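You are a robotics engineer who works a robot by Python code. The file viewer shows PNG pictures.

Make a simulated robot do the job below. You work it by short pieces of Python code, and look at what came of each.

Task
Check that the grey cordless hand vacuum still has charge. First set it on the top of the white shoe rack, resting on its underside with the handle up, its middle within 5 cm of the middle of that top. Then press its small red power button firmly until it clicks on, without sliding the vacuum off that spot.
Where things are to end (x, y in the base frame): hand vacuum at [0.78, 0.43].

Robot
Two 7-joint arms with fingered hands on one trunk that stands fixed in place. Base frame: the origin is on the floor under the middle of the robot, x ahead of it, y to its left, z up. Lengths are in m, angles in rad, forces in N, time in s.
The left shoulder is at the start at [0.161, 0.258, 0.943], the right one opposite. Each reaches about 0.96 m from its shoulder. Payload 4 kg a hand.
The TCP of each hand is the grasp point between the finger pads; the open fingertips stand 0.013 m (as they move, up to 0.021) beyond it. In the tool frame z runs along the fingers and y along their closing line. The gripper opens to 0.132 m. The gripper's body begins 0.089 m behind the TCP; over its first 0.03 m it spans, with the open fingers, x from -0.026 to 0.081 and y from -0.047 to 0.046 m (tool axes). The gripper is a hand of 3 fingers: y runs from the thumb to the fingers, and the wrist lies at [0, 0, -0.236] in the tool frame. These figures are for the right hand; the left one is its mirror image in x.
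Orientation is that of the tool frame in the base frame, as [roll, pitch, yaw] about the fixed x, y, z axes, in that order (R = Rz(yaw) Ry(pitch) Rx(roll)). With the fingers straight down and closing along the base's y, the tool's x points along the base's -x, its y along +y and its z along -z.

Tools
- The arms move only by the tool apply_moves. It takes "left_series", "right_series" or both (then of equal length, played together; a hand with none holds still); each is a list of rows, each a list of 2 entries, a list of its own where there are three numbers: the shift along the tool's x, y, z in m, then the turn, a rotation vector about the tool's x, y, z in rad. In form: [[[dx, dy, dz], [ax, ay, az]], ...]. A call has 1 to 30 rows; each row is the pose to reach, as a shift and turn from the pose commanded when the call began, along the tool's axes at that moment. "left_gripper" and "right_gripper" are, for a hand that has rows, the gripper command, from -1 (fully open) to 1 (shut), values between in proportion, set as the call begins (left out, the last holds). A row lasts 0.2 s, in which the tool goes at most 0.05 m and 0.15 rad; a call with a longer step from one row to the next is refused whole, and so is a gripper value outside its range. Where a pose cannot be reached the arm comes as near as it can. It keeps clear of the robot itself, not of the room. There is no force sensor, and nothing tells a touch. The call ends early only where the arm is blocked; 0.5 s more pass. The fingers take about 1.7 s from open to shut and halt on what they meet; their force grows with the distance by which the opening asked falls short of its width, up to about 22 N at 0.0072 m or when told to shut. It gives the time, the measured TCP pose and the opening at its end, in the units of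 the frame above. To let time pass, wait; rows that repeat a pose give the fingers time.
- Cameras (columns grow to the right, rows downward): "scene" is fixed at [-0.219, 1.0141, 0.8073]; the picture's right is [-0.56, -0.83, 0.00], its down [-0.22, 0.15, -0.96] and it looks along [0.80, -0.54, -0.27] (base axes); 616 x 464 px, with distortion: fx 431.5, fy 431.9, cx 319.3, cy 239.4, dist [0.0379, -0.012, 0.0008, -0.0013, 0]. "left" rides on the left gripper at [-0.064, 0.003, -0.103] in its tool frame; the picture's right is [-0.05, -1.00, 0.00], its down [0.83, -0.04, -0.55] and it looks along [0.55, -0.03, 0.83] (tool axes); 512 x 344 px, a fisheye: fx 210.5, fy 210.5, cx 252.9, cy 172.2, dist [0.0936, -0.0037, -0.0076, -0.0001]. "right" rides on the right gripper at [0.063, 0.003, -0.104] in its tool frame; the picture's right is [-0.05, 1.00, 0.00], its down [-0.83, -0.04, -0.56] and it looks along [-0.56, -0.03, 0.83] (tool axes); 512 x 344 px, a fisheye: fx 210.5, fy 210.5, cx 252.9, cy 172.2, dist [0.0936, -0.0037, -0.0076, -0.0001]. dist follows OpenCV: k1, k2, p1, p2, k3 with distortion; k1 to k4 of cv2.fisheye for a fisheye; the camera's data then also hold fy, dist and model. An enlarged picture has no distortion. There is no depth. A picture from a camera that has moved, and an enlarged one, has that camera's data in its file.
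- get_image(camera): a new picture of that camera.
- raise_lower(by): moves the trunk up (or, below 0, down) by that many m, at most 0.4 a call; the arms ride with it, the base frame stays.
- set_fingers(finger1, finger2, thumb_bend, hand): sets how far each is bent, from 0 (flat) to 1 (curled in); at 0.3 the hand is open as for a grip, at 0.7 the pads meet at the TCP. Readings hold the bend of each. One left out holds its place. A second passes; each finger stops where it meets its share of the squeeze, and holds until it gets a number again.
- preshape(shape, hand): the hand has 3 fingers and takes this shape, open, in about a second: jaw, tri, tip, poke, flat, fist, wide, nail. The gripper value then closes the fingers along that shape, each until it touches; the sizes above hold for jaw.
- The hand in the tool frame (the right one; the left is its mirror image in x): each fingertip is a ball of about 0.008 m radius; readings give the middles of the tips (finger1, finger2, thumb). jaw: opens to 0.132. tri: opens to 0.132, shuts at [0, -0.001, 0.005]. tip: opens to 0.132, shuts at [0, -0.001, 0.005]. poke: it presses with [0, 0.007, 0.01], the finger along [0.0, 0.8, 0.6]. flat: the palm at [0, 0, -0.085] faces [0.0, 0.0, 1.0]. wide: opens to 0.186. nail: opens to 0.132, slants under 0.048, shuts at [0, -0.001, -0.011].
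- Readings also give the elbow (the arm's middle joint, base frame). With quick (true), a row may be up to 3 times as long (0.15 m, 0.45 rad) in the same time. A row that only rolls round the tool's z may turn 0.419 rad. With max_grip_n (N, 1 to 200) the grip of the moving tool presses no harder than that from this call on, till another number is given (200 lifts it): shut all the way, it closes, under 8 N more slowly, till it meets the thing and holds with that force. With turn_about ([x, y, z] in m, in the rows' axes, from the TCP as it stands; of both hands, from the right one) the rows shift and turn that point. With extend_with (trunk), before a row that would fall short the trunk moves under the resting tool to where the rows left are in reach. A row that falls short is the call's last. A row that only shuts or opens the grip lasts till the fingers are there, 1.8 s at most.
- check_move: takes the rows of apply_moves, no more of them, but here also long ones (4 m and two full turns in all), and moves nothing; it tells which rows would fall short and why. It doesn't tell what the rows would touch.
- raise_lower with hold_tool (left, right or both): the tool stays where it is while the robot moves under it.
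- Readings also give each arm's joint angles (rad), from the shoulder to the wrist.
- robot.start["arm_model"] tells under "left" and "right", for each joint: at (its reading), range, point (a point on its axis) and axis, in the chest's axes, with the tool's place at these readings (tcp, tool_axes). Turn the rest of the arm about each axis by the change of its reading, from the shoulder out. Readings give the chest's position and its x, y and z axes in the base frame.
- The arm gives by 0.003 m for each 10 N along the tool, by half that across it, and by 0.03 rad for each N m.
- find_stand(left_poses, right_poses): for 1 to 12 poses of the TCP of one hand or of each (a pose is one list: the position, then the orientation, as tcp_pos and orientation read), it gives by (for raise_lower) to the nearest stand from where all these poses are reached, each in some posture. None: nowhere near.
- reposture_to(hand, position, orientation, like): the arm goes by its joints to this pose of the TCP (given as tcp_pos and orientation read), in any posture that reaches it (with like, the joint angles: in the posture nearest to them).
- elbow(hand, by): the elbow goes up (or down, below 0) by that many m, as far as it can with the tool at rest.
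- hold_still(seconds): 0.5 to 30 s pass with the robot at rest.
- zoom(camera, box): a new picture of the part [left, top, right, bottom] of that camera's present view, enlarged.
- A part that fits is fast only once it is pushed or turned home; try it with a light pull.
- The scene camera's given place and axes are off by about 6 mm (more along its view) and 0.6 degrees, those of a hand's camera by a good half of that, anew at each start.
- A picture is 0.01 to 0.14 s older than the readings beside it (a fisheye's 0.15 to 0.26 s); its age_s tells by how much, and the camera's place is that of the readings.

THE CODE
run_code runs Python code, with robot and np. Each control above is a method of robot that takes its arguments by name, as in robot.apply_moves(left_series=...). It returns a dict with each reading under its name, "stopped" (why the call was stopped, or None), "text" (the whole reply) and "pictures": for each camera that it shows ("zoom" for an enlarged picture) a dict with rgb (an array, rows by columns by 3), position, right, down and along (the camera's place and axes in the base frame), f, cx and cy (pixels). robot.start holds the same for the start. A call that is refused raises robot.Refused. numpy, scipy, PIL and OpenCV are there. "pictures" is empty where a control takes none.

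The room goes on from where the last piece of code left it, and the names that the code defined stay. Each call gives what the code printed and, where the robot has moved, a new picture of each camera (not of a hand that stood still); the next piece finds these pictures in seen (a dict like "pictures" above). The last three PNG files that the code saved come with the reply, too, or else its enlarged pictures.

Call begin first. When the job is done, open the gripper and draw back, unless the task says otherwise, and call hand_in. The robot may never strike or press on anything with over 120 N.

Request:
begin()

```text
The code runs in /workdir/runs/start0.
time: 0.0
left_tcp_pos: [0.2828, 0.3993, 0.8665]
left_orientation: [-3.14, -0.001, -3.141]
left_width: 0.1317
left_shape: jaw
left_bend: [0.3, 0.3, 0.3]
left_fingertips: [[-0.0122, 0.0741, 0.0046], [0.0116, 0.0738, 0.0048], [-0.0003, -0.0749, 0.0036]]
left_joint angles: [-0.935, 0.942, 2.077, 2.477, -1.105, 2.016, -1.208]
left_elbow: [-0.0178, 0.5486, 0.9342]
right_tcp_pos: [0.4867, 0.0557, 0.8679]
right_orientation: [-3.138, -0.002, 3.141]
right_width: 0.1319
right_shape: jaw
right_bend: [0.3, 0.3, 0.3]
right_fingertips: [[0.013, 0.0743, 0.0042], [-0.0124, 0.0742, 0.0051], [-0.0005, -0.0745, 0.0044]]
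right_joint angles: [2.009, 0.185, -1.086, 2.058, 1.763, -2.011, 0.333]
right_elbow: [0.4988, -0.2941, 0.9423]
trunk travel left (down, up): [-0.025, 0.437]
chest position: [0.1307, 0.0004, 0.9611]
chest axes: [[0.8836, -0.0008, -0.4682], [0.0, 1.0, -0.0018], [0.4682, 0.0016, 0.8836]]
at 0 s; pictures: scene, right, left
```

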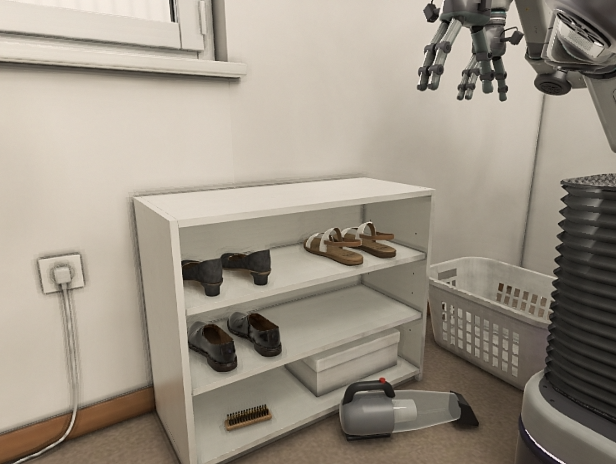

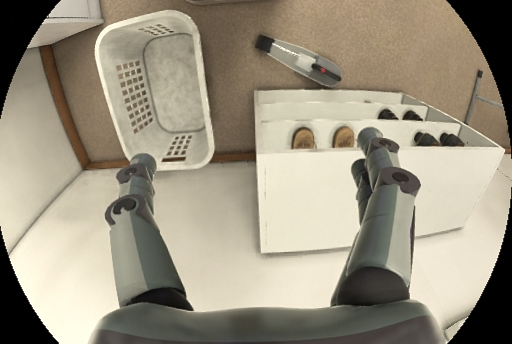

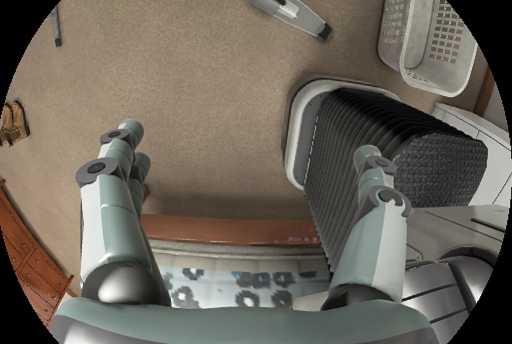

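```python
import pprint
s=robot.start
for k,v in s.items():
    if k not in('pictures','text'): print(k, v)
for k,p in s['pictures'].items():
    print(k,{a:b for a,b in p.items() if a!='rgb'})
z1=robot.zoom(camera='scene',box=[325,355,495,455])
z2=robot.zoom(camera='right',box=[240,20,360,100])
print(z1['text']); print({a:b for a,b in z1['pictures']['zoom'].items() if a!='rgb'})
```

```text
stopped None
time 0.0
left_tcp_pos [0.2828, 0.3993, 0.8665]
left_orientation [-3.14, -0.001, -3.141]
left_width 0.1317
left_shape jaw
left_bend [0.3, 0.3, 0.3]
left_fingertips [[-0.0122, 0.0741, 0.0046], [0.0116, 0.0738, 0.0048], [-0.0003, -0.0749, 0.0036]]
left_joint angles [-0.935, 0.942, 2.077, 2.477, -1.105, 2.016, -1.208]
left_elbow [-0.0178, 0.5486, 0.9342]
right_tcp_pos [0.4867, 0.0557, 0.8679]
right_orientation [-3.138, -0.002, 3.141]
right_width 0.1319
right_shape jaw
right_bend [0.3, 0.3, 0.3]
right_fingertips [[0.013, 0.0743, 0.0042], [-0.0124, 0.0742, 0.0051], [-0.0005, -0.0745, 0.0044]]
right_joint angles [2.009, 0.185, -1.086, 2.058, 1.763, -2.011, 0.333]
right_elbow [0.4988, -0.2941, 0.9423]
trunk travel left (down, up) [-0.025, 0.437]
chest position [0.1307, 0.0004, 0.9611]
chest axes [[0.8836, -0.0008, -0.4682], [0.0, 1.0, -0.0018], [0.4682, 0.0016, 0.8836]]
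arm_model {'left': {'at': [-0.9355, 0.943, 2.07747, 2.4768, -1.10444, 2.01551, -1.20812], 'range': [[-1.15192, 2.96706], [-0.40143, 2.56563], [-2.56563, 2.56563], [0.03491, 2.51327], [-2.86234, 2.86234], [-2.00713, 2.00713], [-3.00197, 3.00197]], 'point': [[0.0348, 0.1829, -0.0004], [0.0348, 0.2565, -0.0003], [-0.0133, 0.339, -0.0359], [-0.1167, 0.5476, -0.0934], [-0.0544, 0.5378, 0.0125], [0.0626, 0.3956, 0.1981], [0.0886, 0.3957, 0.1496]], 'axis': [[0.0008, -1.0, -0.0016], [0.5974, 0.0018, -0.8019], [0.4717, -0.8095, 0.3496], [0.8371, 0.2865, -0.466], [-0.5422, 0.321, -0.7766], [0.3113, 0.9351, 0.1692], [-0.4714, -0.0027, 0.8819]], 'slides': [False, False, False, False, False, False, False], 'tcp': [0.174, 0.3962, -0.0104], 'tool_axes': [[-0.8819, -0.0005, -0.4714], [-0.0017, 1.0, 0.0021], [0.4714, 0.0027, -0.8819]]}, 'right': {'at': [2.00922, 0.18535, -1.08542, 2.05809, 1.76296, -2.01149, 0.33336], 'range': [[-1.15192, 2.96706], [-0.40143, 2.56563], [-2.56563, 2.56563], [0.03491, 2.51327], [-2.86234, 2.86234], [-2.00713, 2.00713], [-3.00197, 3.00197]], 'point': [[0.0352, -0.1863, -0.001], [0.0352, -0.2599, -0.0011], [0.1257, -0.2786, 0.0418], [0.3351, -0.2951, 0.1575], [0.3039, -0.1856, 0.2049], [0.2408, 0.0519, 0.2942], [0.2668, 0.052, 0.2457]], 'axis': [[0.0008, -1.0, -0.0016], [0.429, 0.0018, -0.9033], [0.888, -0.1841, 0.4214], [-0.4567, -0.4601, 0.7614], [-0.4632, 0.8537, 0.238], [0.8327, 0.3274, 0.4465], [0.4719, 0.0023, -0.8817]], 'slides': [False, False, False, False, False, False, False], 'tcp': [0.3523, 0.0524, 0.0859], 'tool_axes': [[-0.8817, -0.0002, -0.4719], [-0.0013, 1.0, 0.0019], [0.4719, 0.0023, -0.8817]]}}
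scene {'position': array([-0.219 ,  1.0141,  0.8073]), 'right': array([-0.5583, -0.8296,  0.    ]), 'down': array([-0.2221,  0.1494, -0.9635]), 'along': array([ 0.7993, -0.538 , -0.2677]), 'f': 431.5, 'cx': 319.3, 'cy': 239.4, 'fy': 431.9, 'dist': array([ 0.0379, -0.012 ,  0.0008, -0.0013,  0.    ]), 'model': 'radial', 'age_s': 0.075}
right {'position': array([0.4246, 0.0589, 0.9716]), 'right': array([ 5.110e-02,  9.987e-01, -4.000e-04]), 'down': array([ 0.8307, -0.0423,  0.5551]), 'along': array([ 0.5544, -0.0287, -0.8317]), 'f': 210.5, 'cx': 252.9, 'cy': 172.2, 'fy': 210.5, 'dist': array([ 0.0936, -0.0037, -0.0076, -0.0001]), 'model': 'fisheye', 'age_s': 0.207}
left {'position': array([0.3481, 0.4029, 0.9698]), 'right': array([ 0.0533, -0.9986,  0.0023]), 'down': array([-0.8297, -0.0429,  0.5565]), 'along': array([-0.5556, -0.0316, -0.8309]), 'f': 210.5, 'cx': 252.9, 'cy': 172.2, 'fy': 210.5, 'dist': array([ 0.0936, -0.0037, -0.0076, -0.0001]), 'model': 'fisheye', 'age_s': 0.227}
3.65 times; it has an f, cx and cy of its own
{'position': array([-0.219 ,  1.0141,  0.8073]), 'right': array([-0.5583, -0.8296,  0.    ]), 'down': array([-0.2221,  0.1494, -0.9635]), 'along': array([ 0.7993, -0.538 , -0.2677]), 'f': 1574.3, 'cx': -21.0, 'cy': -367.3, 'age_s': 0.075}
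at 0 s; pictures: 002_zoom.png, 003_zoom.png
```

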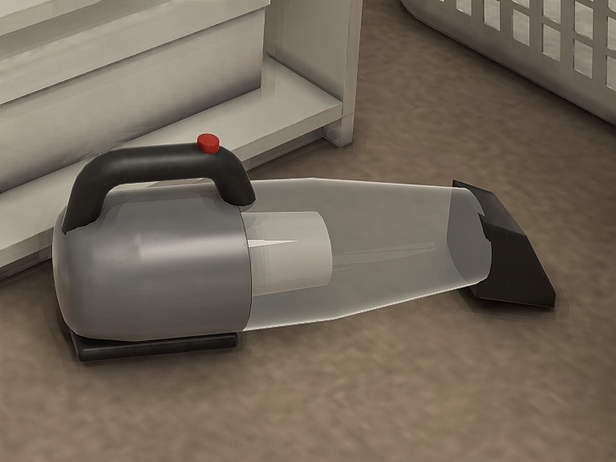

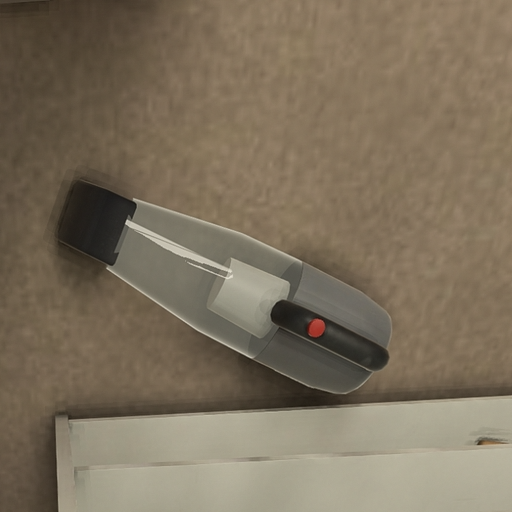

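```python
import cv2
from scipy.spatial.transform import Rotation as Rot
from PIL import Image
np.set_printoptions(precision=4,suppress=True)
def ray(p,u,v):
    m=p.get('model')
    K=np.array([[p['f'],0,p['cx']],[0,p.get('fy',p['f']),p['cy']],[0,0,1.]])
    pt=np.array([[[u,v]]],float)
    if m=='fisheye': x,y=cv2.fisheye.undistortPoints(pt,K,np.array(p['dist'],float))[0,0]
    elif m=='radial': x,y=cv2.undistortPoints(pt,K,np.array(p['dist'],float))[0,0]
    else: x,y=(u-p['cx'])/p['f'],(v-p['cy'])/p['f']
    d=x*np.array(p['right'])+y*np.array(p['down'])+np.array(p['along'])
    return np.array(p['position']),d/np.linalg.norm(d)
def proj(p,P):
    d=np.array(P,float)-p['position']
    c=np.array([d@p['right'],d@p['down'],d@p['along']])
    K=np.array([[p['f'],0,p['cx']],[0,p.get('fy',p['f']),p['cy']],[0,0,1.]])
    m=p.get('model')
    if m=='fisheye': return cv2.fisheye.projectPoints(c.reshape(1,1,3),np.zeros(3),np.zeros(3),K,np.array(p['dist'],float))[0].ravel()
    if m=='radial': return cv2.projectPoints(c.reshape(1,1,3),np.zeros(3),np.zeros(3),K,np.array(p['dist'],float))[0].ravel()
    return np.array([p['f']*c[0]/c[2]+p['cx'],p['f']*c[1]/c[2]+p['cy']])
def tri(*rs):
    A=np.zeros((3,3));b=np.zeros(3)
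    for o,d in rs:
        M=np.eye(3)-np.outer(d,d);A+=M;b+=M@o
    P=np.linalg.solve(A,b)
    return P,[round(float(np.linalg.norm(np.cross(P-o,d))),4) for o,d in rs]
def onz(r,z):
    o,d=r; return o+d*(z-o[2])/d[2]
Z1=z1['pictures']['zoom'];Z2=z2['pictures']['zoom']
print('button',tri(ray(Z1,208,139),ray(Z2,317,328)))
print('handle rear', tri(ray(Z1,75,215),ray(Z2,381,360)))
print('handle front', tri(ray(Z1,240,195),ray(Z2,280,312)))
print('nozzle', onz(ray(Z1,553,308),0.0),onz(ray(Z2,78,179),0.0),onz(ray(Z2,57,236),0.0))
S=s['pictures']['scene'];R0=s['pictures']['right']
print('rack front right',tri(ray(S,435,189),ray(R0,256,152)))
print('rack back right',tri(ray(S,363,177),ray(R0,260,253)))
print('rack front left',tri(ray(S,177,221),ray(R0,504,148)))
print('rack back left',tri(ray(S,133,197),ray(R0,464,228)))
print(robot.find_stand(right_poses=[[0.47,0.35,0.15,3.14,0,3.14]])['text'])
print(robot.find_stand(left_poses=[[0.47,0.35,0.15,3.14,0,3.14]])['text'])
z3=robot.zoom(camera='scene',box=[110,150,450,406])
```

```text
button (array([0.5207, 0.3194, 0.1494]), [0.0029, 0.0029])
handle rear (array([0.561 , 0.4093, 0.0985]), [0.0037, 0.0037])
handle front (array([0.5099, 0.2945, 0.0989]), [0.0024, 0.0024])
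nozzle [0.3743 0.0937 0.    ] [0.3835 0.0897 0.    ] [0.4338 0.0647 0.    ]
rack front right (array([0.6154, 0.0547, 0.6156]), [0.0004, 0.0004])
rack back right (array([0.94  , 0.0523, 0.6157]), [0.0009, 0.0009])
rack front left (array([0.614 , 0.7853, 0.6164]), [0.0004, 0.0004])
rack back left (array([0.9379, 0.7998, 0.6211]), [0.0035, 0.0035])
by: None
by: 0.0
at 0 s; pictures: scene, 006_zoom.png
```

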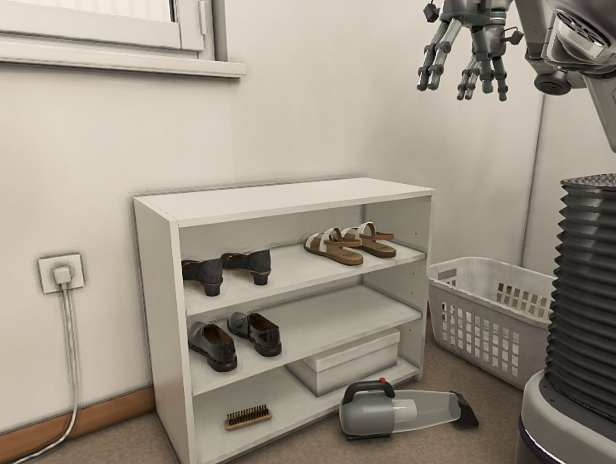

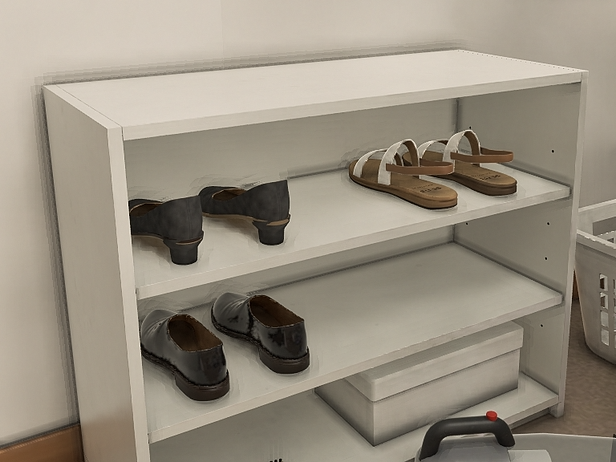

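```python
def Rof(e): return Rot.from_euler('xyz',e).as_matrix()
def eof(R): return Rot.from_matrix(R).as_euler('xyz')
last=dict(s)
def meas(h,r=None):
    r=r or last
    return np.array(r[h+'_tcp_pos'],float),Rof(r[h+'_orientation'])
cmd={h:meas(h) for h in('left','right')}
def rows_to(h,P,R,step=0.03,astep=0.1,n=None,frm=None):
    P0,R0=frm or cmd[h]
    d=R0.T@(np.array(P,float)-P0); rv=Rot.from_matrix(R0.T@R).as_rotvec()
    n=n or int(max(1,np.ceil(np.linalg.norm(d)/step),np.ceil(np.linalg.norm(rv)/astep)))
    return [[(d*i/n).tolist(),(rv*i/n).tolist()] for i in range(1,n+1)]
def show(r,h):
    print('t',r.get('time'),'stopped',r['stopped'],'pos',r[h+'_tcp_pos'],'ori',r[h+'_orientation'],'w',r[h+'_width'],'elbow',r[h+'_elbow'],'q',r[h+'_joint angles'])
def go(h,P,R=None,step=0.03,astep=0.1,grip=None,**kw):
    global last
    R=cmd[h][1] if R is None else R
    rows=rows_to(h,P,R,step,astep)
    assert len(rows)<=30,len(rows)
    a={h+'_series':rows}
    if grip is not None:a[h+'_gripper']=grip
    r=robot.apply_moves(**a,**kw); last=r
    cmd[h]=(np.array(P,float),R)
    show(r,h)
    e=meas(h)[0]-cmd[h][0]
    print('  err',e,Rot.from_matrix(meas(h)[1]@R.T).as_rotvec())
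    if r['stopped'] or np.linalg.norm(e)>0.01: print(r['text'])
    return r
def Rdown(ydir,tilt=0):
    y=np.array([ydir[0],ydir[1],0.]);y/=np.linalg.norm(y);z=np.array([0,0,-1.]);x=np.cross(y,z)
    return np.c_[x,y,z]@Rot.from_rotvec([tilt,0,0]).as_matrix()
RB=Rdown((-0.914,0.406));RA=Rdown((0.914,-0.406))
for nm,R in(('A',RA),('B',RB)):
    for P in([0.47,0.38,0.45],[0.537,0.355,0.12],[0.78,0.53,0.75]):
        print(nm,P,robot.check_move(left_series=rows_to('left',P,R,n=10))['text'])
```

```text
A [0.47, 0.38, 0.45] every row is in reach
left fingertips at the last pose, as now bent (base frame): [[0.533, 0.339, 0.446], [0.543, 0.361, 0.446], [0.402, 0.41, 0.447]]
A [0.537, 0.355, 0.12] left hand would fall short: row 1, 2, 3, 4, 5, 8, 9, 10 (row 1: joint 4, 6 at its end (1 is at the shoulder); short by 0.035 m and 0.087 rad; another posture of the arm reaches the last pose; with extend_with the robot looks for a place from which the rows are in reach)
left fingertips at the last pose, as now bent (base frame): [[0.6, 0.314, 0.116], [0.61, 0.336, 0.116], [0.469, 0.386, 0.117]]
A [0.78, 0.53, 0.75] left hand would fall short: row 8, 9, 10 (row 8: joint 7 at its end (1 is at the shoulder); short by 0.014 m and 0.052 rad; another posture of the arm reaches the last pose; with extend_with the robot looks for a place from which the rows are in reach)
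left fingertips at the last pose, as now bent (base frame): [[0.843, 0.488, 0.747], [0.853, 0.51, 0.747], [0.712, 0.56, 0.748]]
B [0.47, 0.38, 0.45] every row is in reach
left fingertips at the last pose, as now bent (base frame): [[0.408, 0.421, 0.446], [0.398, 0.399, 0.446], [0.539, 0.349, 0.447]]
B [0.537, 0.355, 0.12] left hand would fall short: row 1, 2, 3, 4, 8, 9, 10 (row 1: joint 4, 6 at its end (1 is at the shoulder); short by 0.035 m and 0.052 rad; another posture of the arm reaches the last pose; with extend_with the robot looks for a place from which the rows are in reach)
left fingertips at the last pose, as now bent (base frame): [[0.475, 0.396, 0.116], [0.465, 0.374, 0.116], [0.606, 0.325, 0.117]]
B [0.78, 0.53, 0.75] every row is in reach
left fingertips at the last pose, as now bent (base frame): [[0.717, 0.57, 0.747], [0.708, 0.548, 0.747], [0.849, 0.499, 0.748]]
at 0 s; pictures: scene
```

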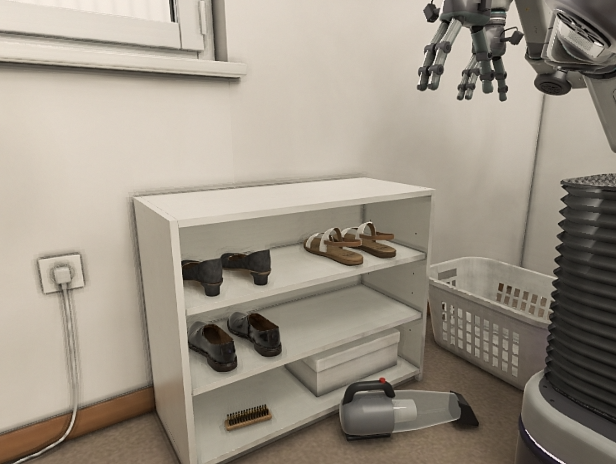

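```python
r=go('left',[0.46,0.38,0.45],RB)
print(r['text'])
for P in ([0.537,0.355,0.2],[0.537,0.355,0.12]):
  for t in (0,0.1,0.2,-0.1,-0.2):
    R=Rdown((-0.914,0.406),t)
    print(P,t,R[:,2],robot.check_move(left_series=rows_to('left',P,R,n=10))['text'])
```

```text
t 2.1 stopped None pos [0.3121, 0.3966, 0.8063] ori [-3.139, -0.003, -2.971] w 0.1317 elbow [0.0192, 0.5603, 0.8821] q [-0.654, 0.998, 1.641, 2.517, -1.342, 2.012, -0.984]
  err [-0.1479  0.0166  0.3563] [-0.004   0.0008 -0.9822]
time: 2.1
left_tcp_pos: [0.3121, 0.3966, 0.8063]
left_orientation: [-3.139, -0.003, -2.971]
left_width: 0.1317
left_shape: jaw
left_bend: [0.3, 0.3, 0.3]
left_fingertips: [[-0.0122, 0.0741, 0.0046], [0.0116, 0.0738, 0.0048], [-0.0003, -0.0749, 0.0036]]
left_joint angles: [-0.654, 0.998, 1.641, 2.517, -1.342, 2.012, -0.984]
left_elbow: [0.0192, 0.5603, 0.8821]
left hand out of reach, approached as far as the arm can: row 3 (row 3: joint 4, 6 at its end (1 is at the shoulder); short by 0.018 m and 0.052 rad)
right_tcp_pos: [0.4867, 0.0555, 0.8675]
right_orientation: [-3.138, -0.002, 3.141]
right_width: 0.1319
right_shape: jaw
right_bend: [0.3, 0.3, 0.3]
right_fingertips: [[0.013, 0.0743, 0.0042], [-0.0124, 0.0742, 0.0051], [-0.0005, -0.0745, 0.0044]]
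right_joint angles: [2.004, 0.185, -1.086, 2.058, 1.761, -2.012, 0.332]
right_elbow: [0.4997, -0.2922, 0.9429]
left joints allow a turn about the tool's z of: [1.92, -4.014]
trunk travel left (down, up): [-0.025, 0.437]
chest position: [0.1316, 0.0017, 0.9612]
chest axes: [[0.8842, -0.0009, -0.4671], [0.0, 1.0, -0.0018], [0.4671, 0.0016, 0.8842]]
time: 2.1
left_tcp_pos: [0.3121, 0.3966, 0.8063]
left_orientation: [-3.139, -0.003, -2.971]
left_width: 0.1317
left_shape: jaw
left_bend: [0.3, 0.3, 0.3]
left_fingertips: [[-0.0122, 0.0741, 0.0046], [0.0116, 0.0738, 0.0048], [-0.0003, -0.0749, 0.0036]]
left_joint angles: [-0.654, 0.998, 1.641, 2.517, -1.342, 2.012, -0.984]
left_elbow: [0.0192, 0.5603, 0.8821]
left hand out of reach, approached as far as the arm can: row 3 (row 3: joint 4, 6 at its end (1 is at the shoulder); short by 0.018 m and 0.052 rad)
right_tcp_pos: [0.4867, 0.0555, 0.8675]
right_orientation: [-3.138, -0.002, 3.141]
right_width: 0.1319
right_shape: jaw
right_bend: [0.3, 0.3, 0.3]
right_fingertips: [[0.013, 0.0743, 0.0042], [-0.0124, 0.0742, 0.0051], [-0.0005, -0.0745, 0.0044]]
right_joint angles: [2.004, 0.185, -1.086, 2.058, 1.761, -2.012, 0.332]
right_elbow: [0.4997, -0.2922, 0.9429]
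left joints allow a turn about the tool's z of: [1.92, -4.014]
trunk travel left (down, up): [-0.025, 0.437]
chest position: [0.1316, 0.0017, 0.9612]
chest axes: [[0.8842, -0.0009, -0.4671], [0.0, 1.0, -0.0018], [0.4671, 0.0016, 0.8842]]
[0.537, 0.355, 0.2] 0 [ 0.  0. -1.] left hand would fall short: row 1, 2, 3, 4, 5, 6, 7, 8, 9, 10 (row 1: joint 4, 6 at its end (1 is at the shoulder); short by 0.024 m and 0.0 rad; another posture of the arm reaches the last pose; with extend_with the robot looks for a place from which the rows are in reach)
left fingertips at the last pose, as now bent (base frame): [[0.331, 0.394, 0.552], [0.307, 0.39, 0.552], [0.344, 0.245, 0.553]]
[0.537, 0.355, 0.2] 0.1 [ 0.0912 -0.0405 -0.995 ] left hand would fall short: row 1, 2, 3, 4, 5, 6, 7, 8, 9, 10 (row 1: joint 4, 6 at its end (1 is at the shoulder); short by 0.023 m and 0.017 rad; another posture of the arm reaches the last pose; with extend_with the robot looks for a place from which the rows are in reach)
left fingertips at the last pose, as now bent (base frame): [[0.331, 0.393, 0.544], [0.307, 0.389, 0.544], [0.344, 0.245, 0.56]]
[0.537, 0.355, 0.2] 0.2 [ 0.1816 -0.0807 -0.9801] left hand would fall short: row 1, 2, 3, 4, 5, 6, 7, 8, 9, 10 (row 1: joint 4, 6 at its end (1 is at the shoulder); short by 0.023 m and 0.017 rad; another posture of the arm reaches the last pose; with extend_with the robot looks for a place from which the rows are in reach)
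left fingertips at the last pose, as now bent (base frame): [[0.331, 0.391, 0.537], [0.307, 0.387, 0.537], [0.344, 0.246, 0.568]]
[0.537, 0.355, 0.2] -0.1 [-0.0912  0.0405 -0.995 ] left hand would fall short: row 1, 2, 3, 4, 5, 6, 7, 8, 9, 10 (row 1: joint 4, 6 at its end (1 is at the shoulder); short by 0.024 m and 0.017 rad; another posture of the arm reaches the last pose; with extend_with the robot looks for a place from which the rows are in reach)
left fingertips at the last pose, as now bent (base frame): [[0.331, 0.394, 0.559], [0.307, 0.39, 0.559], [0.344, 0.246, 0.545]]
[0.537, 0.355, 0.2] -0.2 [-0.1816  0.0807 -0.9801] left hand would fall short: row 1, 2, 3, 4, 5, 6, 7, 8, 9, 10 (row 1: joint 4, 6 at its end (1 is at the shoulder); short by 0.024 m and 0.017 rad; another posture of the arm reaches the last pose; with extend_with the robot looks for a place from which the rows are in reach)
left fingertips at the last pose, as now bent (base frame): [[0.331, 0.393, 0.567], [0.307, 0.389, 0.567], [0.343, 0.247, 0.538]]
[0.537, 0.355, 0.12] 0 [ 0.  0. -1.] left hand would fall short: row 1, 2, 3, 4, 5, 6, 7, 8, 9, 10 (row 1: joint 4, 6 at its end (1 is at the shoulder); short by 0.031 m and 0.0 rad; another posture of the arm reaches the last pose; with extend_with the robot looks for a place from which the rows are in reach)
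left fingertips at the last pose, as now bent (base frame): [[0.33, 0.394, 0.472], [0.307, 0.39, 0.472], [0.344, 0.245, 0.473]]
[0.537, 0.355, 0.12] 0.1 [ 0.0912 -0.0405 -0.995 ] left hand would fall short: row 1, 2, 3, 4, 5, 6, 7, 8, 9, 10 (row 1: joint 4, 6 at its end (1 is at the shoulder); short by 0.031 m and 0.017 rad; another posture of the arm reaches the last pose; with extend_with the robot looks for a place from which the rows are in reach)
left fingertips at the last pose, as now bent (base frame): [[0.331, 0.393, 0.464], [0.307, 0.389, 0.464], [0.344, 0.245, 0.48]]
[0.537, 0.355, 0.12] 0.2 [ 0.1816 -0.0807 -0.9801] left hand would fall short: row 1, 2, 3, 4, 5, 6, 7, 8, 9, 10 (row 1: joint 4, 6 at its end (1 is at the shoulder); short by 0.031 m and 0.017 rad; another posture of the arm reaches the last pose; with extend_with the robot looks for a place from which the rows are in reach)
left fingertips at the last pose, as now bent (base frame): [[0.331, 0.391, 0.457], [0.307, 0.387, 0.457], [0.344, 0.246, 0.488]]
[0.537, 0.355, 0.12] -0.1 [-0.0912  0.0405 -0.995 ] left hand would fall short: row 1, 2, 3, 4, 5, 6, 7, 8, 9, 10 (row 1: joint 4, 6 at its end (1 is at the shoulder); short by 0.032 m and 0.017 rad; another posture of the arm reaches the last pose; with extend_with the robot looks for a place from which the rows are in reach)
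left fingertips at the last pose, as now bent (base frame): [[0.33, 0.394, 0.479], [0.307, 0.39, 0.479], [0.344, 0.246, 0.465]]
[0.537, 0.355, 0.12] -0.2 [-0.1816  0.0807 -0.9801] left hand would fall short: row 1, 2, 3, 4, 5, 6, 7, 8, 9, 10 (row 1: joint 4, 6 at its end (1 is at the shoulder); short by 0.032 m and 0.017 rad; another posture of the arm reaches the last pose; with extend_with the robot looks for a place from which the rows are in reach)
left fingertips at the last pose, as now bent (base frame): [[0.331, 0.393, 0.487], [0.307, 0.389, 0.487], [0.343, 0.247, 0.458]]
at 2 s; pictures: scene, left
```

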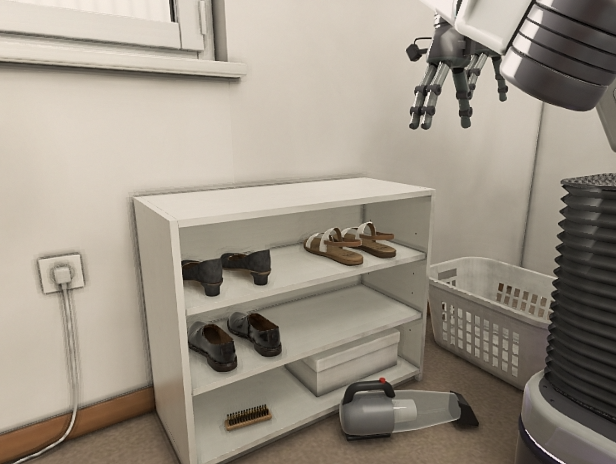

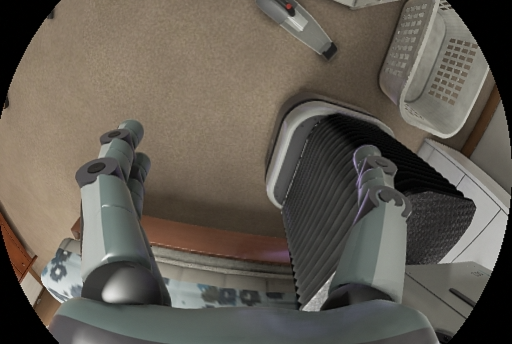

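```python
cmd['left']=meas('left')
AM=s['arm_model']
def chest(r=None):
    r=r or last
    return np.array(r['chest position']),np.array(r['chest axes']).T
def fk(h,q,ch=None):
    m=AM[h];cp,cR=ch or chest()
    R=np.eye(3);t=np.zeros(3);pts=[]
    for i in range(7):
        p=np.array(m['point'][i]);a=np.array(m['axis'][i]);a=a/np.linalg.norm(a)
        pts.append(cp+cR@(R@p+t))
        Ri=Rot.from_rotvec(a*(q[i]-m['at'][i])).as_matrix()
        t=t+R@(p-Ri@p);R=R@Ri
    return cp+cR@(R@np.array(m['tcp'])+t),cR@R@np.array(m['tool_axes']).T,np.array(pts)
print(fk('left',last['left_joint angles']),meas('left'))
from scipy.optimize import least_squares
def ik(h,P,R,q0,ch=None,w=0.01):
    rg=np.array(AM[h]['range']);q0=np.clip(q0,rg[:,0]+1e-3,rg[:,1]-1e-3)
    def f(q):
        p,r,_=fk(h,q,ch)
        return np.r_[p-P,0.3*Rot.from_matrix(r@R.T).as_rotvec(),w*(q-q0)*0.1]
    o=least_squares(f,q0,bounds=(rg[:,0],rg[:,1]))
    return o.x,np.linalg.norm(o.fun[:6])
def path_rows(h,wps,step=0.04,astep=0.12):
    P0,R0=cmd[h];rows=[];Pa,Ra=P0,R0
    for P,R in wps:
        P=np.array(P,float);rv=Rot.from_matrix(Ra.T@R).as_rotvec()
        n=int(max(1,np.ceil(np.linalg.norm(P-Pa)/step),np.ceil(np.linalg.norm(rv)/astep)))
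        for i in range(1,n+1):
            Pi=Pa+(P-Pa)*i/n;Ri=Ra@Rot.from_rotvec(rv*i/n).as_matrix()
            rows.append([(R0.T@(Pi-P0)).tolist(),Rot.from_matrix(R0.T@Ri).as_rotvec().tolist()])
        Pa,Ra=P,R
    return rows
def chk(h,wps,**k):
    rows=path_rows(h,wps,**k);t=robot.check_move(**{h+'_series':rows})['text'];print(len(rows),t.split('\n')[0]);return t
def gopath(h,wps,grip=None,step=0.04,astep=0.12,**kw):
    global last
    rows=path_rows(h,wps,step,astep);assert len(rows)<=30,len(rows)
    a={h+'_series':rows}
    if grip is not None:a[h+'_gripper']=grip
    r=robot.apply_moves(**a,**kw);last=r
    cmd[h]=(np.array(wps[-1][0],float),wps[-1][1]);show(r,h)
    e=meas(h)[0]-cmd[h][0]
    print('  err',e,Rot.from_matrix(meas(h)[1]@cmd[h][1].T).as_rotvec())
    if r['stopped'] or 'out of reach' in r['text'] or np.linalg.norm(e)>0.015:
        print(r['text']);cmd[h]=meas(h)
    return r
Rm=Rdown((-0.5,0.86))
chk('left',[([0.45,0.45,0.80],Rm),([0.47,0.45,0.6],RB),([0.46,0.38,0.45],RB)])
chk('left',[([0.45,0.45,0.80],Rm),([0.47,0.45,0.6],RB),([0.46,0.38,0.45],RB),([0.537,0.355,0.2],RB),([0.537,0.355,0.12],RB)])
for t in (0,0.1,0.2,0.3):
    R=Rdown((-0.914,0.406),t)
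    for z in (0.14,0.12,0.1):
        print(t,z,ik('left',np.array([0.537,0.355,z]),R,np.array([0.9,0.3,0.5,0.7,0,0,0])))
```

```text
(array([0.3097, 0.3939, 0.8098]), array([[-0.9856, -0.1692,  0.0029],
       [-0.1691,  0.9856, -0.0011],
       [-0.0026, -0.0016, -1.    ]]), array([[0.1622, 0.1846, 0.9443],
       [0.1622, 0.2582, 0.9442],
       [0.1121, 0.3438, 0.921 ],
       [0.0184, 0.5607, 0.8797],
       [0.1264, 0.5464, 0.9374],
       [0.309 , 0.3942, 1.0462],
       [0.3093, 0.3941, 0.9912]])) (array([0.3121, 0.3966, 0.8063]), array([[-0.9855, -0.1698, -0.0025],
       [-0.1698,  0.9855, -0.0031],
       [ 0.003 , -0.0026, -1.    ]]))
15 every row is in reach
25 left hand would fall short: row 20, 21, 22, 23, 24, 25 (row 20: joint 1, 2 at its end (1 is at the shoulder); short by 0.021 m and 0.0 rad; another posture of the arm reaches the last pose; with extend_with the robot looks for a place from which the rows are in reach)
0 0.14 (array([ 0.8719, -0.2046,  0.8487,  0.6478, -0.5739, -0.8565,  2.3421]), np.float64(1.8433276511111047e-05))
0 0.12 (array([ 0.8848, -0.1068,  0.6942,  0.461 , -0.4845, -0.7777,  2.4531]), np.float64(2.279789438664752e-05))
0 0.1 (array([ 0.9231,  0.0937, -0.4161,  0.2307,  0.4244, -0.6523,  2.7252]), np.float64(0.00032324790034572346))
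0.1 0.14 (array([ 0.8879, -0.2572,  1.0258,  0.7389, -0.5408, -0.8022,  2.1397]), np.float64(1.7167700969416853e-05))
0.1 0.12 (array([ 0.8782, -0.1706,  0.9115,  0.5789, -0.4863, -0.7321,  2.2358]), np.float64(2.0025114090692696e-05))
0.1 0.1 (array([ 0.8994, -0.0434,  0.6643,  0.3311, -0.3482, -0.6203,  2.3882]), np.float64(3.0947161542113264e-05))
0.2 0.14 (array([ 0.9166, -0.2876,  1.1806,  0.8075, -0.4541, -0.769 ,  1.92  ]), np.float64(1.5213152702184173e-05))
0.2 0.12 (array([ 0.8974, -0.2095,  1.095 ,  0.6582, -0.4181, -0.6982,  1.9973]), np.float64(1.7374272873946725e-05))
0.2 0.1 (array([ 0.8893, -0.1009,  0.9308,  0.4523, -0.3411, -0.6006,  2.117 ]), np.float64(2.2359445740894086e-05))
0.3 0.14 (array([ 0.9338, -0.2961,  1.2859,  0.8601, -0.3161, -0.768 ,  1.7094]), np.float64(1.285473080731583e-05))
0.3 0.12 (array([ 0.9143, -0.223 ,  1.2257,  0.7153, -0.2864, -0.6937,  1.7603]), np.float64(1.4218046768719358e-05))
0.3 0.1 (array([ 0.8994, -0.124 ,  1.1118,  0.5224, -0.23  , -0.5955,  1.8412]), np.float64(1.691829624275496e-05))
at 2 s; pictures: scene
```

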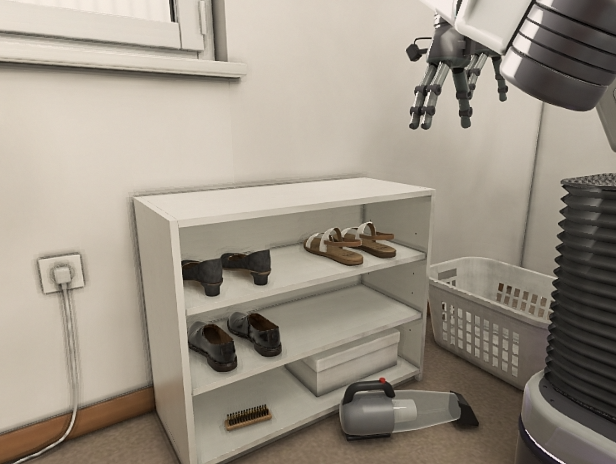

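```python
rng=np.random.default_rng(0)
rgL=np.array(AM['left']['range'])
def sols(h,P,R,n=30,ch=None):
    rg=np.array(AM[h]['range']);out=[]
    for i in range(n):
        q,e=ik(h,np.array(P,float),R,rng.uniform(rg[:,0],rg[:,1]),ch,w=0.003)
        if e<2e-3: out.append(q)
    return sorted(out,key=lambda q:q[2])
RBt=Rdown((-0.914,0.406),0.2)
for P in ([0.53,0.34,0.12],[0.47,0.38,0.45],[0.47,0.45,0.78],[0.78,0.53,0.745]):
    print(P)
    for q in sols('left',P,RBt,24): print('  ',np.round(q,2),np.round(fk('left',q)[2][3],2),round(min((q-rgL[:,0]).min(),(rgL[:,1]-q).min()),2))
```

```text
[0.53, 0.34, 0.12]
   [ 1.21  0.51 -2.38  0.76 -0.18  0.03 -1.11] [0.35 0.41 0.7 ] 0.19
   [ 1.02  0.55 -1.73  0.61 -1.3   0.27 -0.53] [0.31 0.41 0.68] 0.57
   [ 0.81  0.57 -1.35  0.95  0.71 -0.44 -2.82] [0.27 0.42 0.66] 0.18
   [ 0.7   0.51 -1.07  0.94  0.66 -0.52 -3.  ] [0.25 0.4  0.65] 0.0
   [ 0.67  0.43 -0.57  0.64 -2.21  0.55 -0.63] [0.25 0.38 0.64] 0.6
   [ 0.62  0.37 -0.33  0.66 -2.37  0.6  -0.71] [0.24 0.37 0.63] 0.49
   [ 0.59  0.31 -0.16  0.67 -2.49  0.64 -0.77] [0.23 0.36 0.62] 0.38
   [ 0.54  0.11 -0.11  0.86  0.27 -0.74  2.66] [0.21 0.29 0.61] 0.35
   [ 0.56  0.08  0.41  0.74 -2.86  0.73 -1.03] [0.22 0.3  0.61] 0.0
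   [ 0.93 -0.27  1.23  0.7  -0.5  -0.68  1.94] [0.32 0.2  0.65] 0.14
   [ 0.82 -0.26  1.41  0.86  2.86  0.73 -1.6 ] [0.28 0.2  0.63] 0.0
   [ 0.91 -0.29  1.61  0.88  2.77  0.71 -1.72] [0.3  0.19 0.64] 0.09
   [ 1.19 -0.2   1.99  0.63 -1.   -0.53  1.68] [0.37 0.22 0.68] 0.2
   [ 1.25 -0.16  2.2   0.61 -1.16 -0.47  1.63] [0.39 0.23 0.69] 0.24
   [ 1.31 -0.16  2.57  0.95  2.44  0.46 -2.34] [0.39 0.22 0.7 ] 0.0
[0.47, 0.38, 0.45]
   [ 1.93  1.49 -2.18  1.98 -1.98  0.72  0.24] [0.21 0.59 0.92] 0.38
   [ 1.62  1.5  -1.86  1.98 -1.99  0.74  0.23] [0.21 0.59 0.91] 0.53
   [ 1.4   1.5  -1.63  1.98 -2.    0.76  0.22] [0.2  0.59 0.91] 0.53
   [ 0.89  1.5  -1.1   1.98 -2.01  0.78  0.2 ] [0.2  0.59 0.9 ] 0.53
   [ 0.57  1.48 -0.77  1.98 -2.02  0.8   0.18] [0.19 0.59 0.89] 0.53
   [-0.58  2.57 -0.01  2.07 -2.65  0.2   1.7 ] [0.43 0.44 1.06] 0.0
   [-0.57  2.47 -0.01  2.02 -2.33  0.18  1.29] [0.41 0.47 1.05] 0.1
   [-0.54  2.03  0.11  1.98 -1.92  0.42  0.5 ] [0.31 0.56 1.  ] 0.54
   [-0.01  0.52  0.33  2.04 -2.45  1.47 -0.45] [0.05 0.44 0.67] 0.41
   [ 0.28 -0.26  0.36  2.15 -0.02 -1.73  2.29] [0.12 0.18 0.61] 0.14
   [ 0.18 -0.07  0.61  2.1  -2.86  1.7  -0.96] [0.09 0.25 0.61] 0.0
   [-1.01  1.67  0.75  1.98 -1.98  0.7   0.26] [0.22 0.59 0.93] 0.14
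   [ 2.14 -0.4   2.39  1.99 -1.07 -0.94  0.92] [0.48 0.15 0.95] 0.0
   [ 2.14 -0.4   2.39  1.99 -1.07 -0.94  0.92] [0.48 0.15 0.95] 0.0
[0.47, 0.45, 0.78]
   [ 2.17  1.9  -1.49  2.14 -1.46  1.56 -0.17] [0.08 0.59 0.94] 0.37
   [ 2.22  1.94 -1.48  2.5   1.71 -1.57 -2.99] [0.07 0.59 0.93] 0.01
   [ 2.07  1.91 -1.4   2.14 -1.44  1.53 -0.18] [0.08 0.59 0.95] 0.37
   [ 1.8   1.94 -1.2   2.14 -1.38  1.44 -0.19] [0.07 0.59 0.98] 0.37
   [ 1.56  1.99 -1.02  2.15 -1.32  1.35 -0.22] [0.07 0.58 1.01] 0.37
   [ 0.76  2.57 -0.74  2.22 -0.65  0.75 -0.68] [0.11 0.46 1.21] 0.0
   [ 0.87  2.48 -0.49  2.47  2.25 -0.81  3.  ] [0.09 0.48 1.19] 0.0
   [ 0.87  2.48 -0.49  2.47  2.25 -0.81  3.  ] [0.09 0.48 1.19] 0.0
   [ 0.79  2.57 -0.46  2.46  2.36 -0.74  2.92] [0.1  0.45 1.22] 0.0
   [-0.3   1.2   1.13  2.14 -1.6   1.78 -0.16] [0.1  0.58 0.86] 0.23
   [-0.48  1.22  1.27  2.14 -1.56  1.71 -0.16] [0.1  0.59 0.89] 0.29
[0.78, 0.53, 0.745]
   [ 2.58  0.91 -2.57  0.94 -0.85  1.18 -0.65] [0.37 0.51 1.03] 0.0
   [ 2.32  1.01 -2.    0.91 -1.23  1.34 -0.58] [0.36 0.53 0.99] 0.57
   [ 2.14  1.03 -1.65  0.9  -1.43  1.43 -0.56] [0.36 0.53 0.96] 0.58
   [ 2.06  1.03 -1.5   0.89 -1.51  1.46 -0.55] [0.36 0.53 0.95] 0.54
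   [ 1.89  1.01 -1.17  0.9  -1.7   1.55 -0.56] [0.37 0.53 0.92] 0.46
   [ 1.57  0.91 -0.68  1.28  1.18 -1.74  2.9 ] [0.37 0.51 0.86] 0.1
   [-0.38  2.5  -0.07  1.05 -0.21  1.   -0.89] [0.39 0.46 1.1 ] 0.06
   [-0.39  2.48 -0.03  1.04 -0.25  1.01 -0.87] [0.39 0.47 1.09] 0.08
   [ 1.47  0.68 -0.03  0.98 -2.57  1.89 -0.74] [0.4  0.47 0.83] 0.11
   [-0.41  2.41  0.11  1.01 -0.42  1.05 -0.8 ] [0.38 0.48 1.08] 0.16
   [-0.42  2.38  0.17  1.   -0.48  1.07 -0.78] [0.38 0.49 1.07] 0.18
   [-0.36  2.57  0.17  1.18  2.7  -0.97  2.58] [0.4  0.44 1.11] 0.0
   [-0.44  2.36  0.22  0.99 -0.54  1.08 -0.75] [0.38 0.49 1.07] 0.21
   [ 1.46  0.53  0.23  1.03 -2.86  1.97 -0.86] [0.42 0.44 0.81] 0.0
   [ 1.96 -0.11  1.4   1.29  1.9   1.7  -1.55] [0.5  0.25 0.92] 0.29
   [ 2.05 -0.09  1.42  0.9  -1.29 -1.62  1.93] [0.5  0.26 0.95] 0.31
   [-0.96  2.08  1.47  1.3   1.66 -1.4   2.95] [0.35 0.54 0.97] 0.05
   [ 2.18 -0.09  1.69  0.89 -1.55 -1.5   1.92] [0.5  0.26 0.98] 0.31
at 2 s; pictures: none, as the robot has not moved
```

```python
q0=np.array(last['left_joint angles'])
def simj(h,qa,qb,n=10):
    for t in np.linspace(0,1,n+1):
        p,R,pts=fk(h,qa+(qb-qa)*t);print(round(t,1),p,pts[5],pts[3])
qa,e=ik('left',np.array([0.42,0.46,0.70]),RBt,np.array([-0.6,1.4,1.1,2.2,-1.6,1.5,-0.1]));print(qa,e)
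qb,e=ik('left',np.array([0.42,0.46,0.70]),RBt,np.array([1.6,1.7,-1.3,2.2,-1.6,1.4,-0.1]));print(qb,e)
simj('left',qa,qb)
simj('left',q0,qb)
chk('left',[([0.42,0.46,0.80],Rm),([0.42,0.46,0.70],RBt)])
```

```text
[-0.6601  0.9807  1.2474  2.2572 -1.6701  1.5578 -0.2925] 3.043169120198475e-06
[ 1.7354  2.1267 -1.4115  2.2575 -1.4535  1.1887 -0.2962] 4.125569092559694e-06
0.0 [0.42 0.46 0.7 ] [0.3771 0.4792 0.9317] [0.0172 0.557  0.8668]
0.1 [0.4577 0.3934 0.6971] [0.4108 0.4396 0.9241] [0.0694 0.5721 0.8485]
0.2 [0.4795 0.3392 0.7007] [0.4358 0.399  0.9252] [0.1191 0.5832 0.8503]
0.3 [0.4888 0.304  0.7041] [0.4511 0.3646 0.9294] [0.1596 0.5909 0.8692]
0.4 [0.4907 0.2911 0.7047] [0.4585 0.3422 0.9333] [0.1856 0.5956 0.9004]
0.5 [0.489  0.3002 0.704 ] [0.4604 0.3353 0.936 ] [0.194  0.5977 0.9377]
0.6 [0.4846 0.3272 0.7044] [0.4578 0.3451 0.9386] [0.184  0.5973 0.9743]
0.7 [0.476  0.3654 0.7069] [0.4495 0.3696 0.9418] [0.1569 0.594  1.0036]
0.8 [0.4613 0.4062 0.7096] [0.4335 0.4045 0.9444] [0.1163 0.5877 1.0197]
0.9 [0.4411 0.4405 0.7086] [0.4087 0.4435 0.9427] [0.0679 0.5776 1.0182]
1.0 [0.42 0.46 0.7 ] [0.3771 0.4792 0.9317] [0.0185 0.5631 0.9966]
0.0 [0.3097 0.3939 0.8098] [0.309  0.3942 1.0462] [0.0184 0.5607 0.8797]
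0.1 [0.3491 0.3537 0.7995] [0.3389 0.381  1.0341] [0.0705 0.5761 0.8615]
0.2 [0.3784 0.3162 0.7938] [0.3665 0.3577 1.0262] [0.12   0.5868 0.863 ]
0.3 [0.3987 0.2882 0.7874] [0.389  0.332  1.0195] [0.16   0.5934 0.8813]
0.4 [0.4134 0.275  0.7777] [0.4061 0.3119 1.0111] [0.1855 0.5969 0.9113]
0.5 [0.4254 0.2796 0.7656] [0.419  0.3044 1.0006] [0.1934 0.5978 0.9469]
0.6 [0.4357 0.302  0.7533] [0.428  0.3141 0.9893] [0.1831 0.5966 0.9815]
0.7 [0.4422 0.3389 0.7428] [0.4311 0.3415 0.9789] [0.156  0.5931 1.0088]
0.8 [0.442  0.3837 0.7332] [0.4248 0.3834 0.969 ] [0.1157 0.5868 1.0229]
0.9 [0.4337 0.4274 0.7206] [0.4064 0.4326 0.9553] [0.0675 0.5771 1.0196]
1.0 [0.42 0.46 0.7 ] [0.3771 0.4792 0.9317] [0.0185 0.5631 0.9966]
10 every row is in reach
at 2 s; pictures: scene
```

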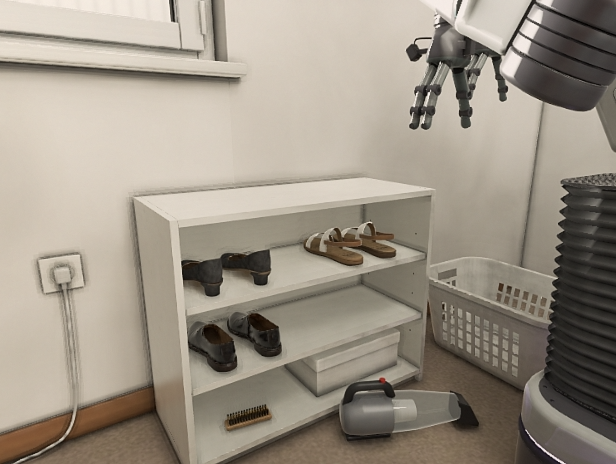

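```python
cmd['right']=meas('right')
t=chk('right',[([0.52,-0.07,0.87],cmd['right'][1])])
if t.startswith('every'):
    gopath('right',[([0.52,-0.07,0.87],cmd['right'][1])])
r=robot.reposture_to(hand='left',position=[0.42,0.46,0.70],orientation=eof(RBt).tolist(),like=qb.tolist());last=r
print(r['text'])
cmd['left']=(np.array([0.42,0.46,0.70]),RBt)
chk('left',[([0.46,0.38,0.45],RBt),([0.50,0.355,0.28],RBt),([0.53,0.34,0.2],RBt),([0.53,0.34,0.115],RBt)])
```

```text
4 every row is in reach
t 4.0 stopped None pos [0.5191, -0.07, 0.8714] ori [-3.138, -0.002, 3.141] w 0.1319 elbow [0.4395, -0.4371, 1.0206] q [2.29, 0.644, -1.302, 2.203, 1.974, -1.78, 0.056]
  err [-0.0009  0.      0.0014] [0. 0. 0.]
time: 9.8
left_tcp_pos: [0.4197, 0.4587, 0.6995]
left_orientation: [-2.94, -0.003, -1.99]
left_width: 0.1317
left_shape: jaw
left_bend: [0.3, 0.3, 0.3]
left_fingertips: [[-0.0122, 0.0741, 0.0046], [0.0116, 0.0738, 0.0048], [-0.0003, -0.0749, 0.0036]]
left_joint angles: [1.726, 2.143, -1.396, 2.267, -1.438, 1.182, -0.304]
left_elbow: [0.012, 0.5571, 1.0025]
right_tcp_pos: [0.5191, -0.0695, 0.8711]
right_orientation: [-3.138, -0.002, 3.141]
right_width: 0.1319
right_shape: jaw
right_bend: [0.3, 0.3, 0.3]
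right_fingertips: [[0.013, 0.0743, 0.0042], [-0.0124, 0.0742, 0.0051], [-0.0005, -0.0745, 0.0044]]
right_joint angles: [2.306, 0.646, -1.312, 2.201, 1.981, -1.773, 0.054]
right_elbow: [0.4401, -0.4373, 1.0228]
trunk travel left (down, up): [-0.025, 0.437]
chest position: [0.1308, 0.0022, 0.9603]
chest axes: [[0.8838, -0.0006, -0.4679], [0.0, 1.0, -0.0013], [0.4679, 0.0012, 0.8838]]
18 every row is in reach
at 10 s; pictures: scene, right, left
```

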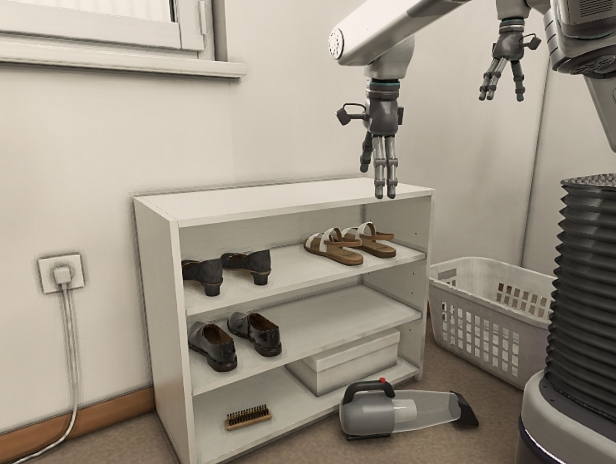

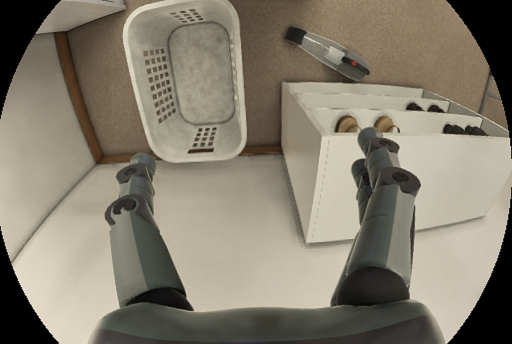

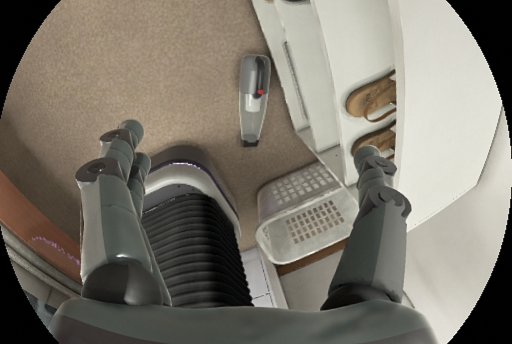

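```python
gopath('left',[([0.46,0.38,0.45],RBt),([0.49,0.36,0.30],RBt)],grip=-0.2)
z4=robot.zoom(camera='left',box=[170,20,350,200])
z5=robot.zoom(camera='scene',box=[300,290,500,440])
Z4=z4['pictures']['zoom'];Z5=z5['pictures']['zoom']
```

```text
t 12.6 stopped None pos [0.4883, 0.3572, 0.3016] ori [-2.941, -0.001, -1.99] w 0.0792 elbow [0.2864, 0.5527, 0.8297] q [1.344, 1.136, -1.805, 1.588, -2.128, 0.536, 0.365]
  err [-0.0017 -0.0028  0.0016] [-0.0012 -0.0001 -0.0012]
at 13 s; pictures: scene, left, 038_zoom.png, 039_zoom.png
```

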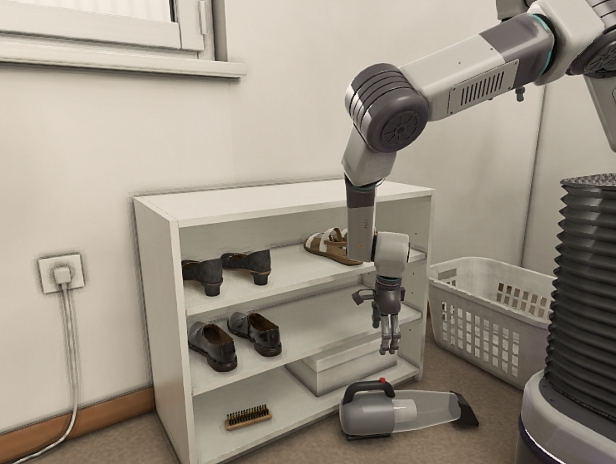

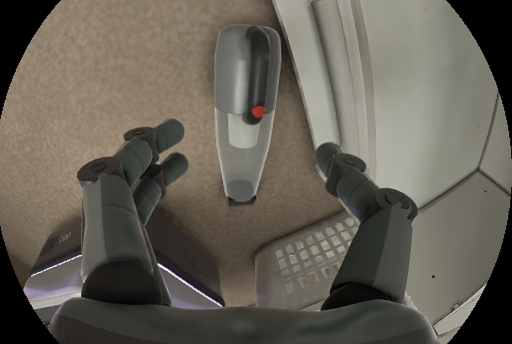

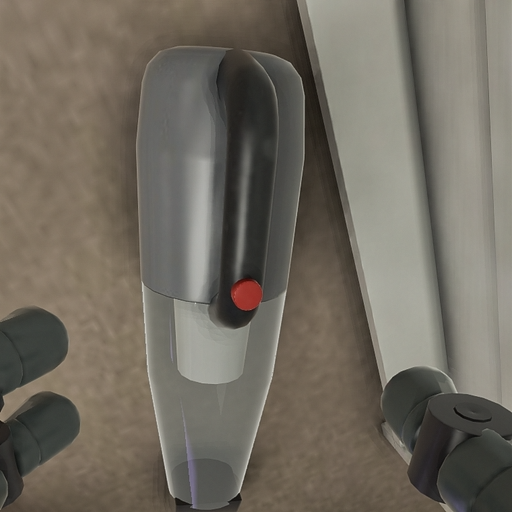

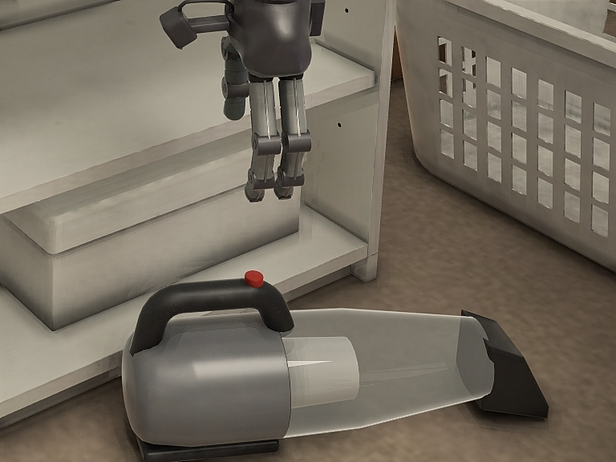

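```python
def redc(p,thr=1.7):
    a=p['rgb'].astype(float);m=((a[...,0]>thr*a[...,1])&(a[...,0]>thr*a[...,2])&(a[...,0]>110)).astype(np.uint8)
    n,l,st,c=cv2.connectedComponentsWithStats(m)
    i=1+np.argmax(st[1:,4]);return c[i],st[i]
print(redc(Z4),redc(Z1),redc(Z2))
print(tri(ray(Z4,246.5,294),ray(Z1,208,139)),tri(ray(Z4,246.5,294),ray(Z1,208,139),ray(Z2,317,328)))
gopath('left',[([0.515,0.335,0.22],RBt)])
z6=robot.zoom(camera='left',box=[150,0,370,220]);Z6=z6['pictures']['zoom'];print(redc(Z6))
z7=robot.zoom(camera='scene',box=[330,360,440,442]);Z7=z7['pictures']['zoom']
```

```text
(array([246.7248, 294.9914]), array([231, 281,  31,  29, 694], dtype=int32)) (array([209.1088, 141.9088]), array([198, 134,  21,  18, 285], dtype=int32)) (array([316.3216, 327.489 ]), array([309, 319,  16,  18, 227], dtype=int32))
(array([0.5158, 0.3241, 0.1516]), [0.0029, 0.0029]) (array([0.5195, 0.3217, 0.1484]), [0.004, 0.0038, 0.0037])
t 13.6 stopped None pos [0.5142, 0.3348, 0.2206] ori [-2.943, -0.003, -1.989] w 0.0792 elbow [0.3201, 0.5023, 0.7685] q [1.241, 0.885, -1.789, 1.251, -2.044, 0.436, 0.286]
  err [-0.0008 -0.0002  0.0006] [-0.0022  0.0025 -0.0002]
(array([219.6125, 329.7737]), array([204, 316,  32,  29, 738], dtype=int32))
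at 14 s; pictures: scene, left, 042_zoom.png, 043_zoom.png
```

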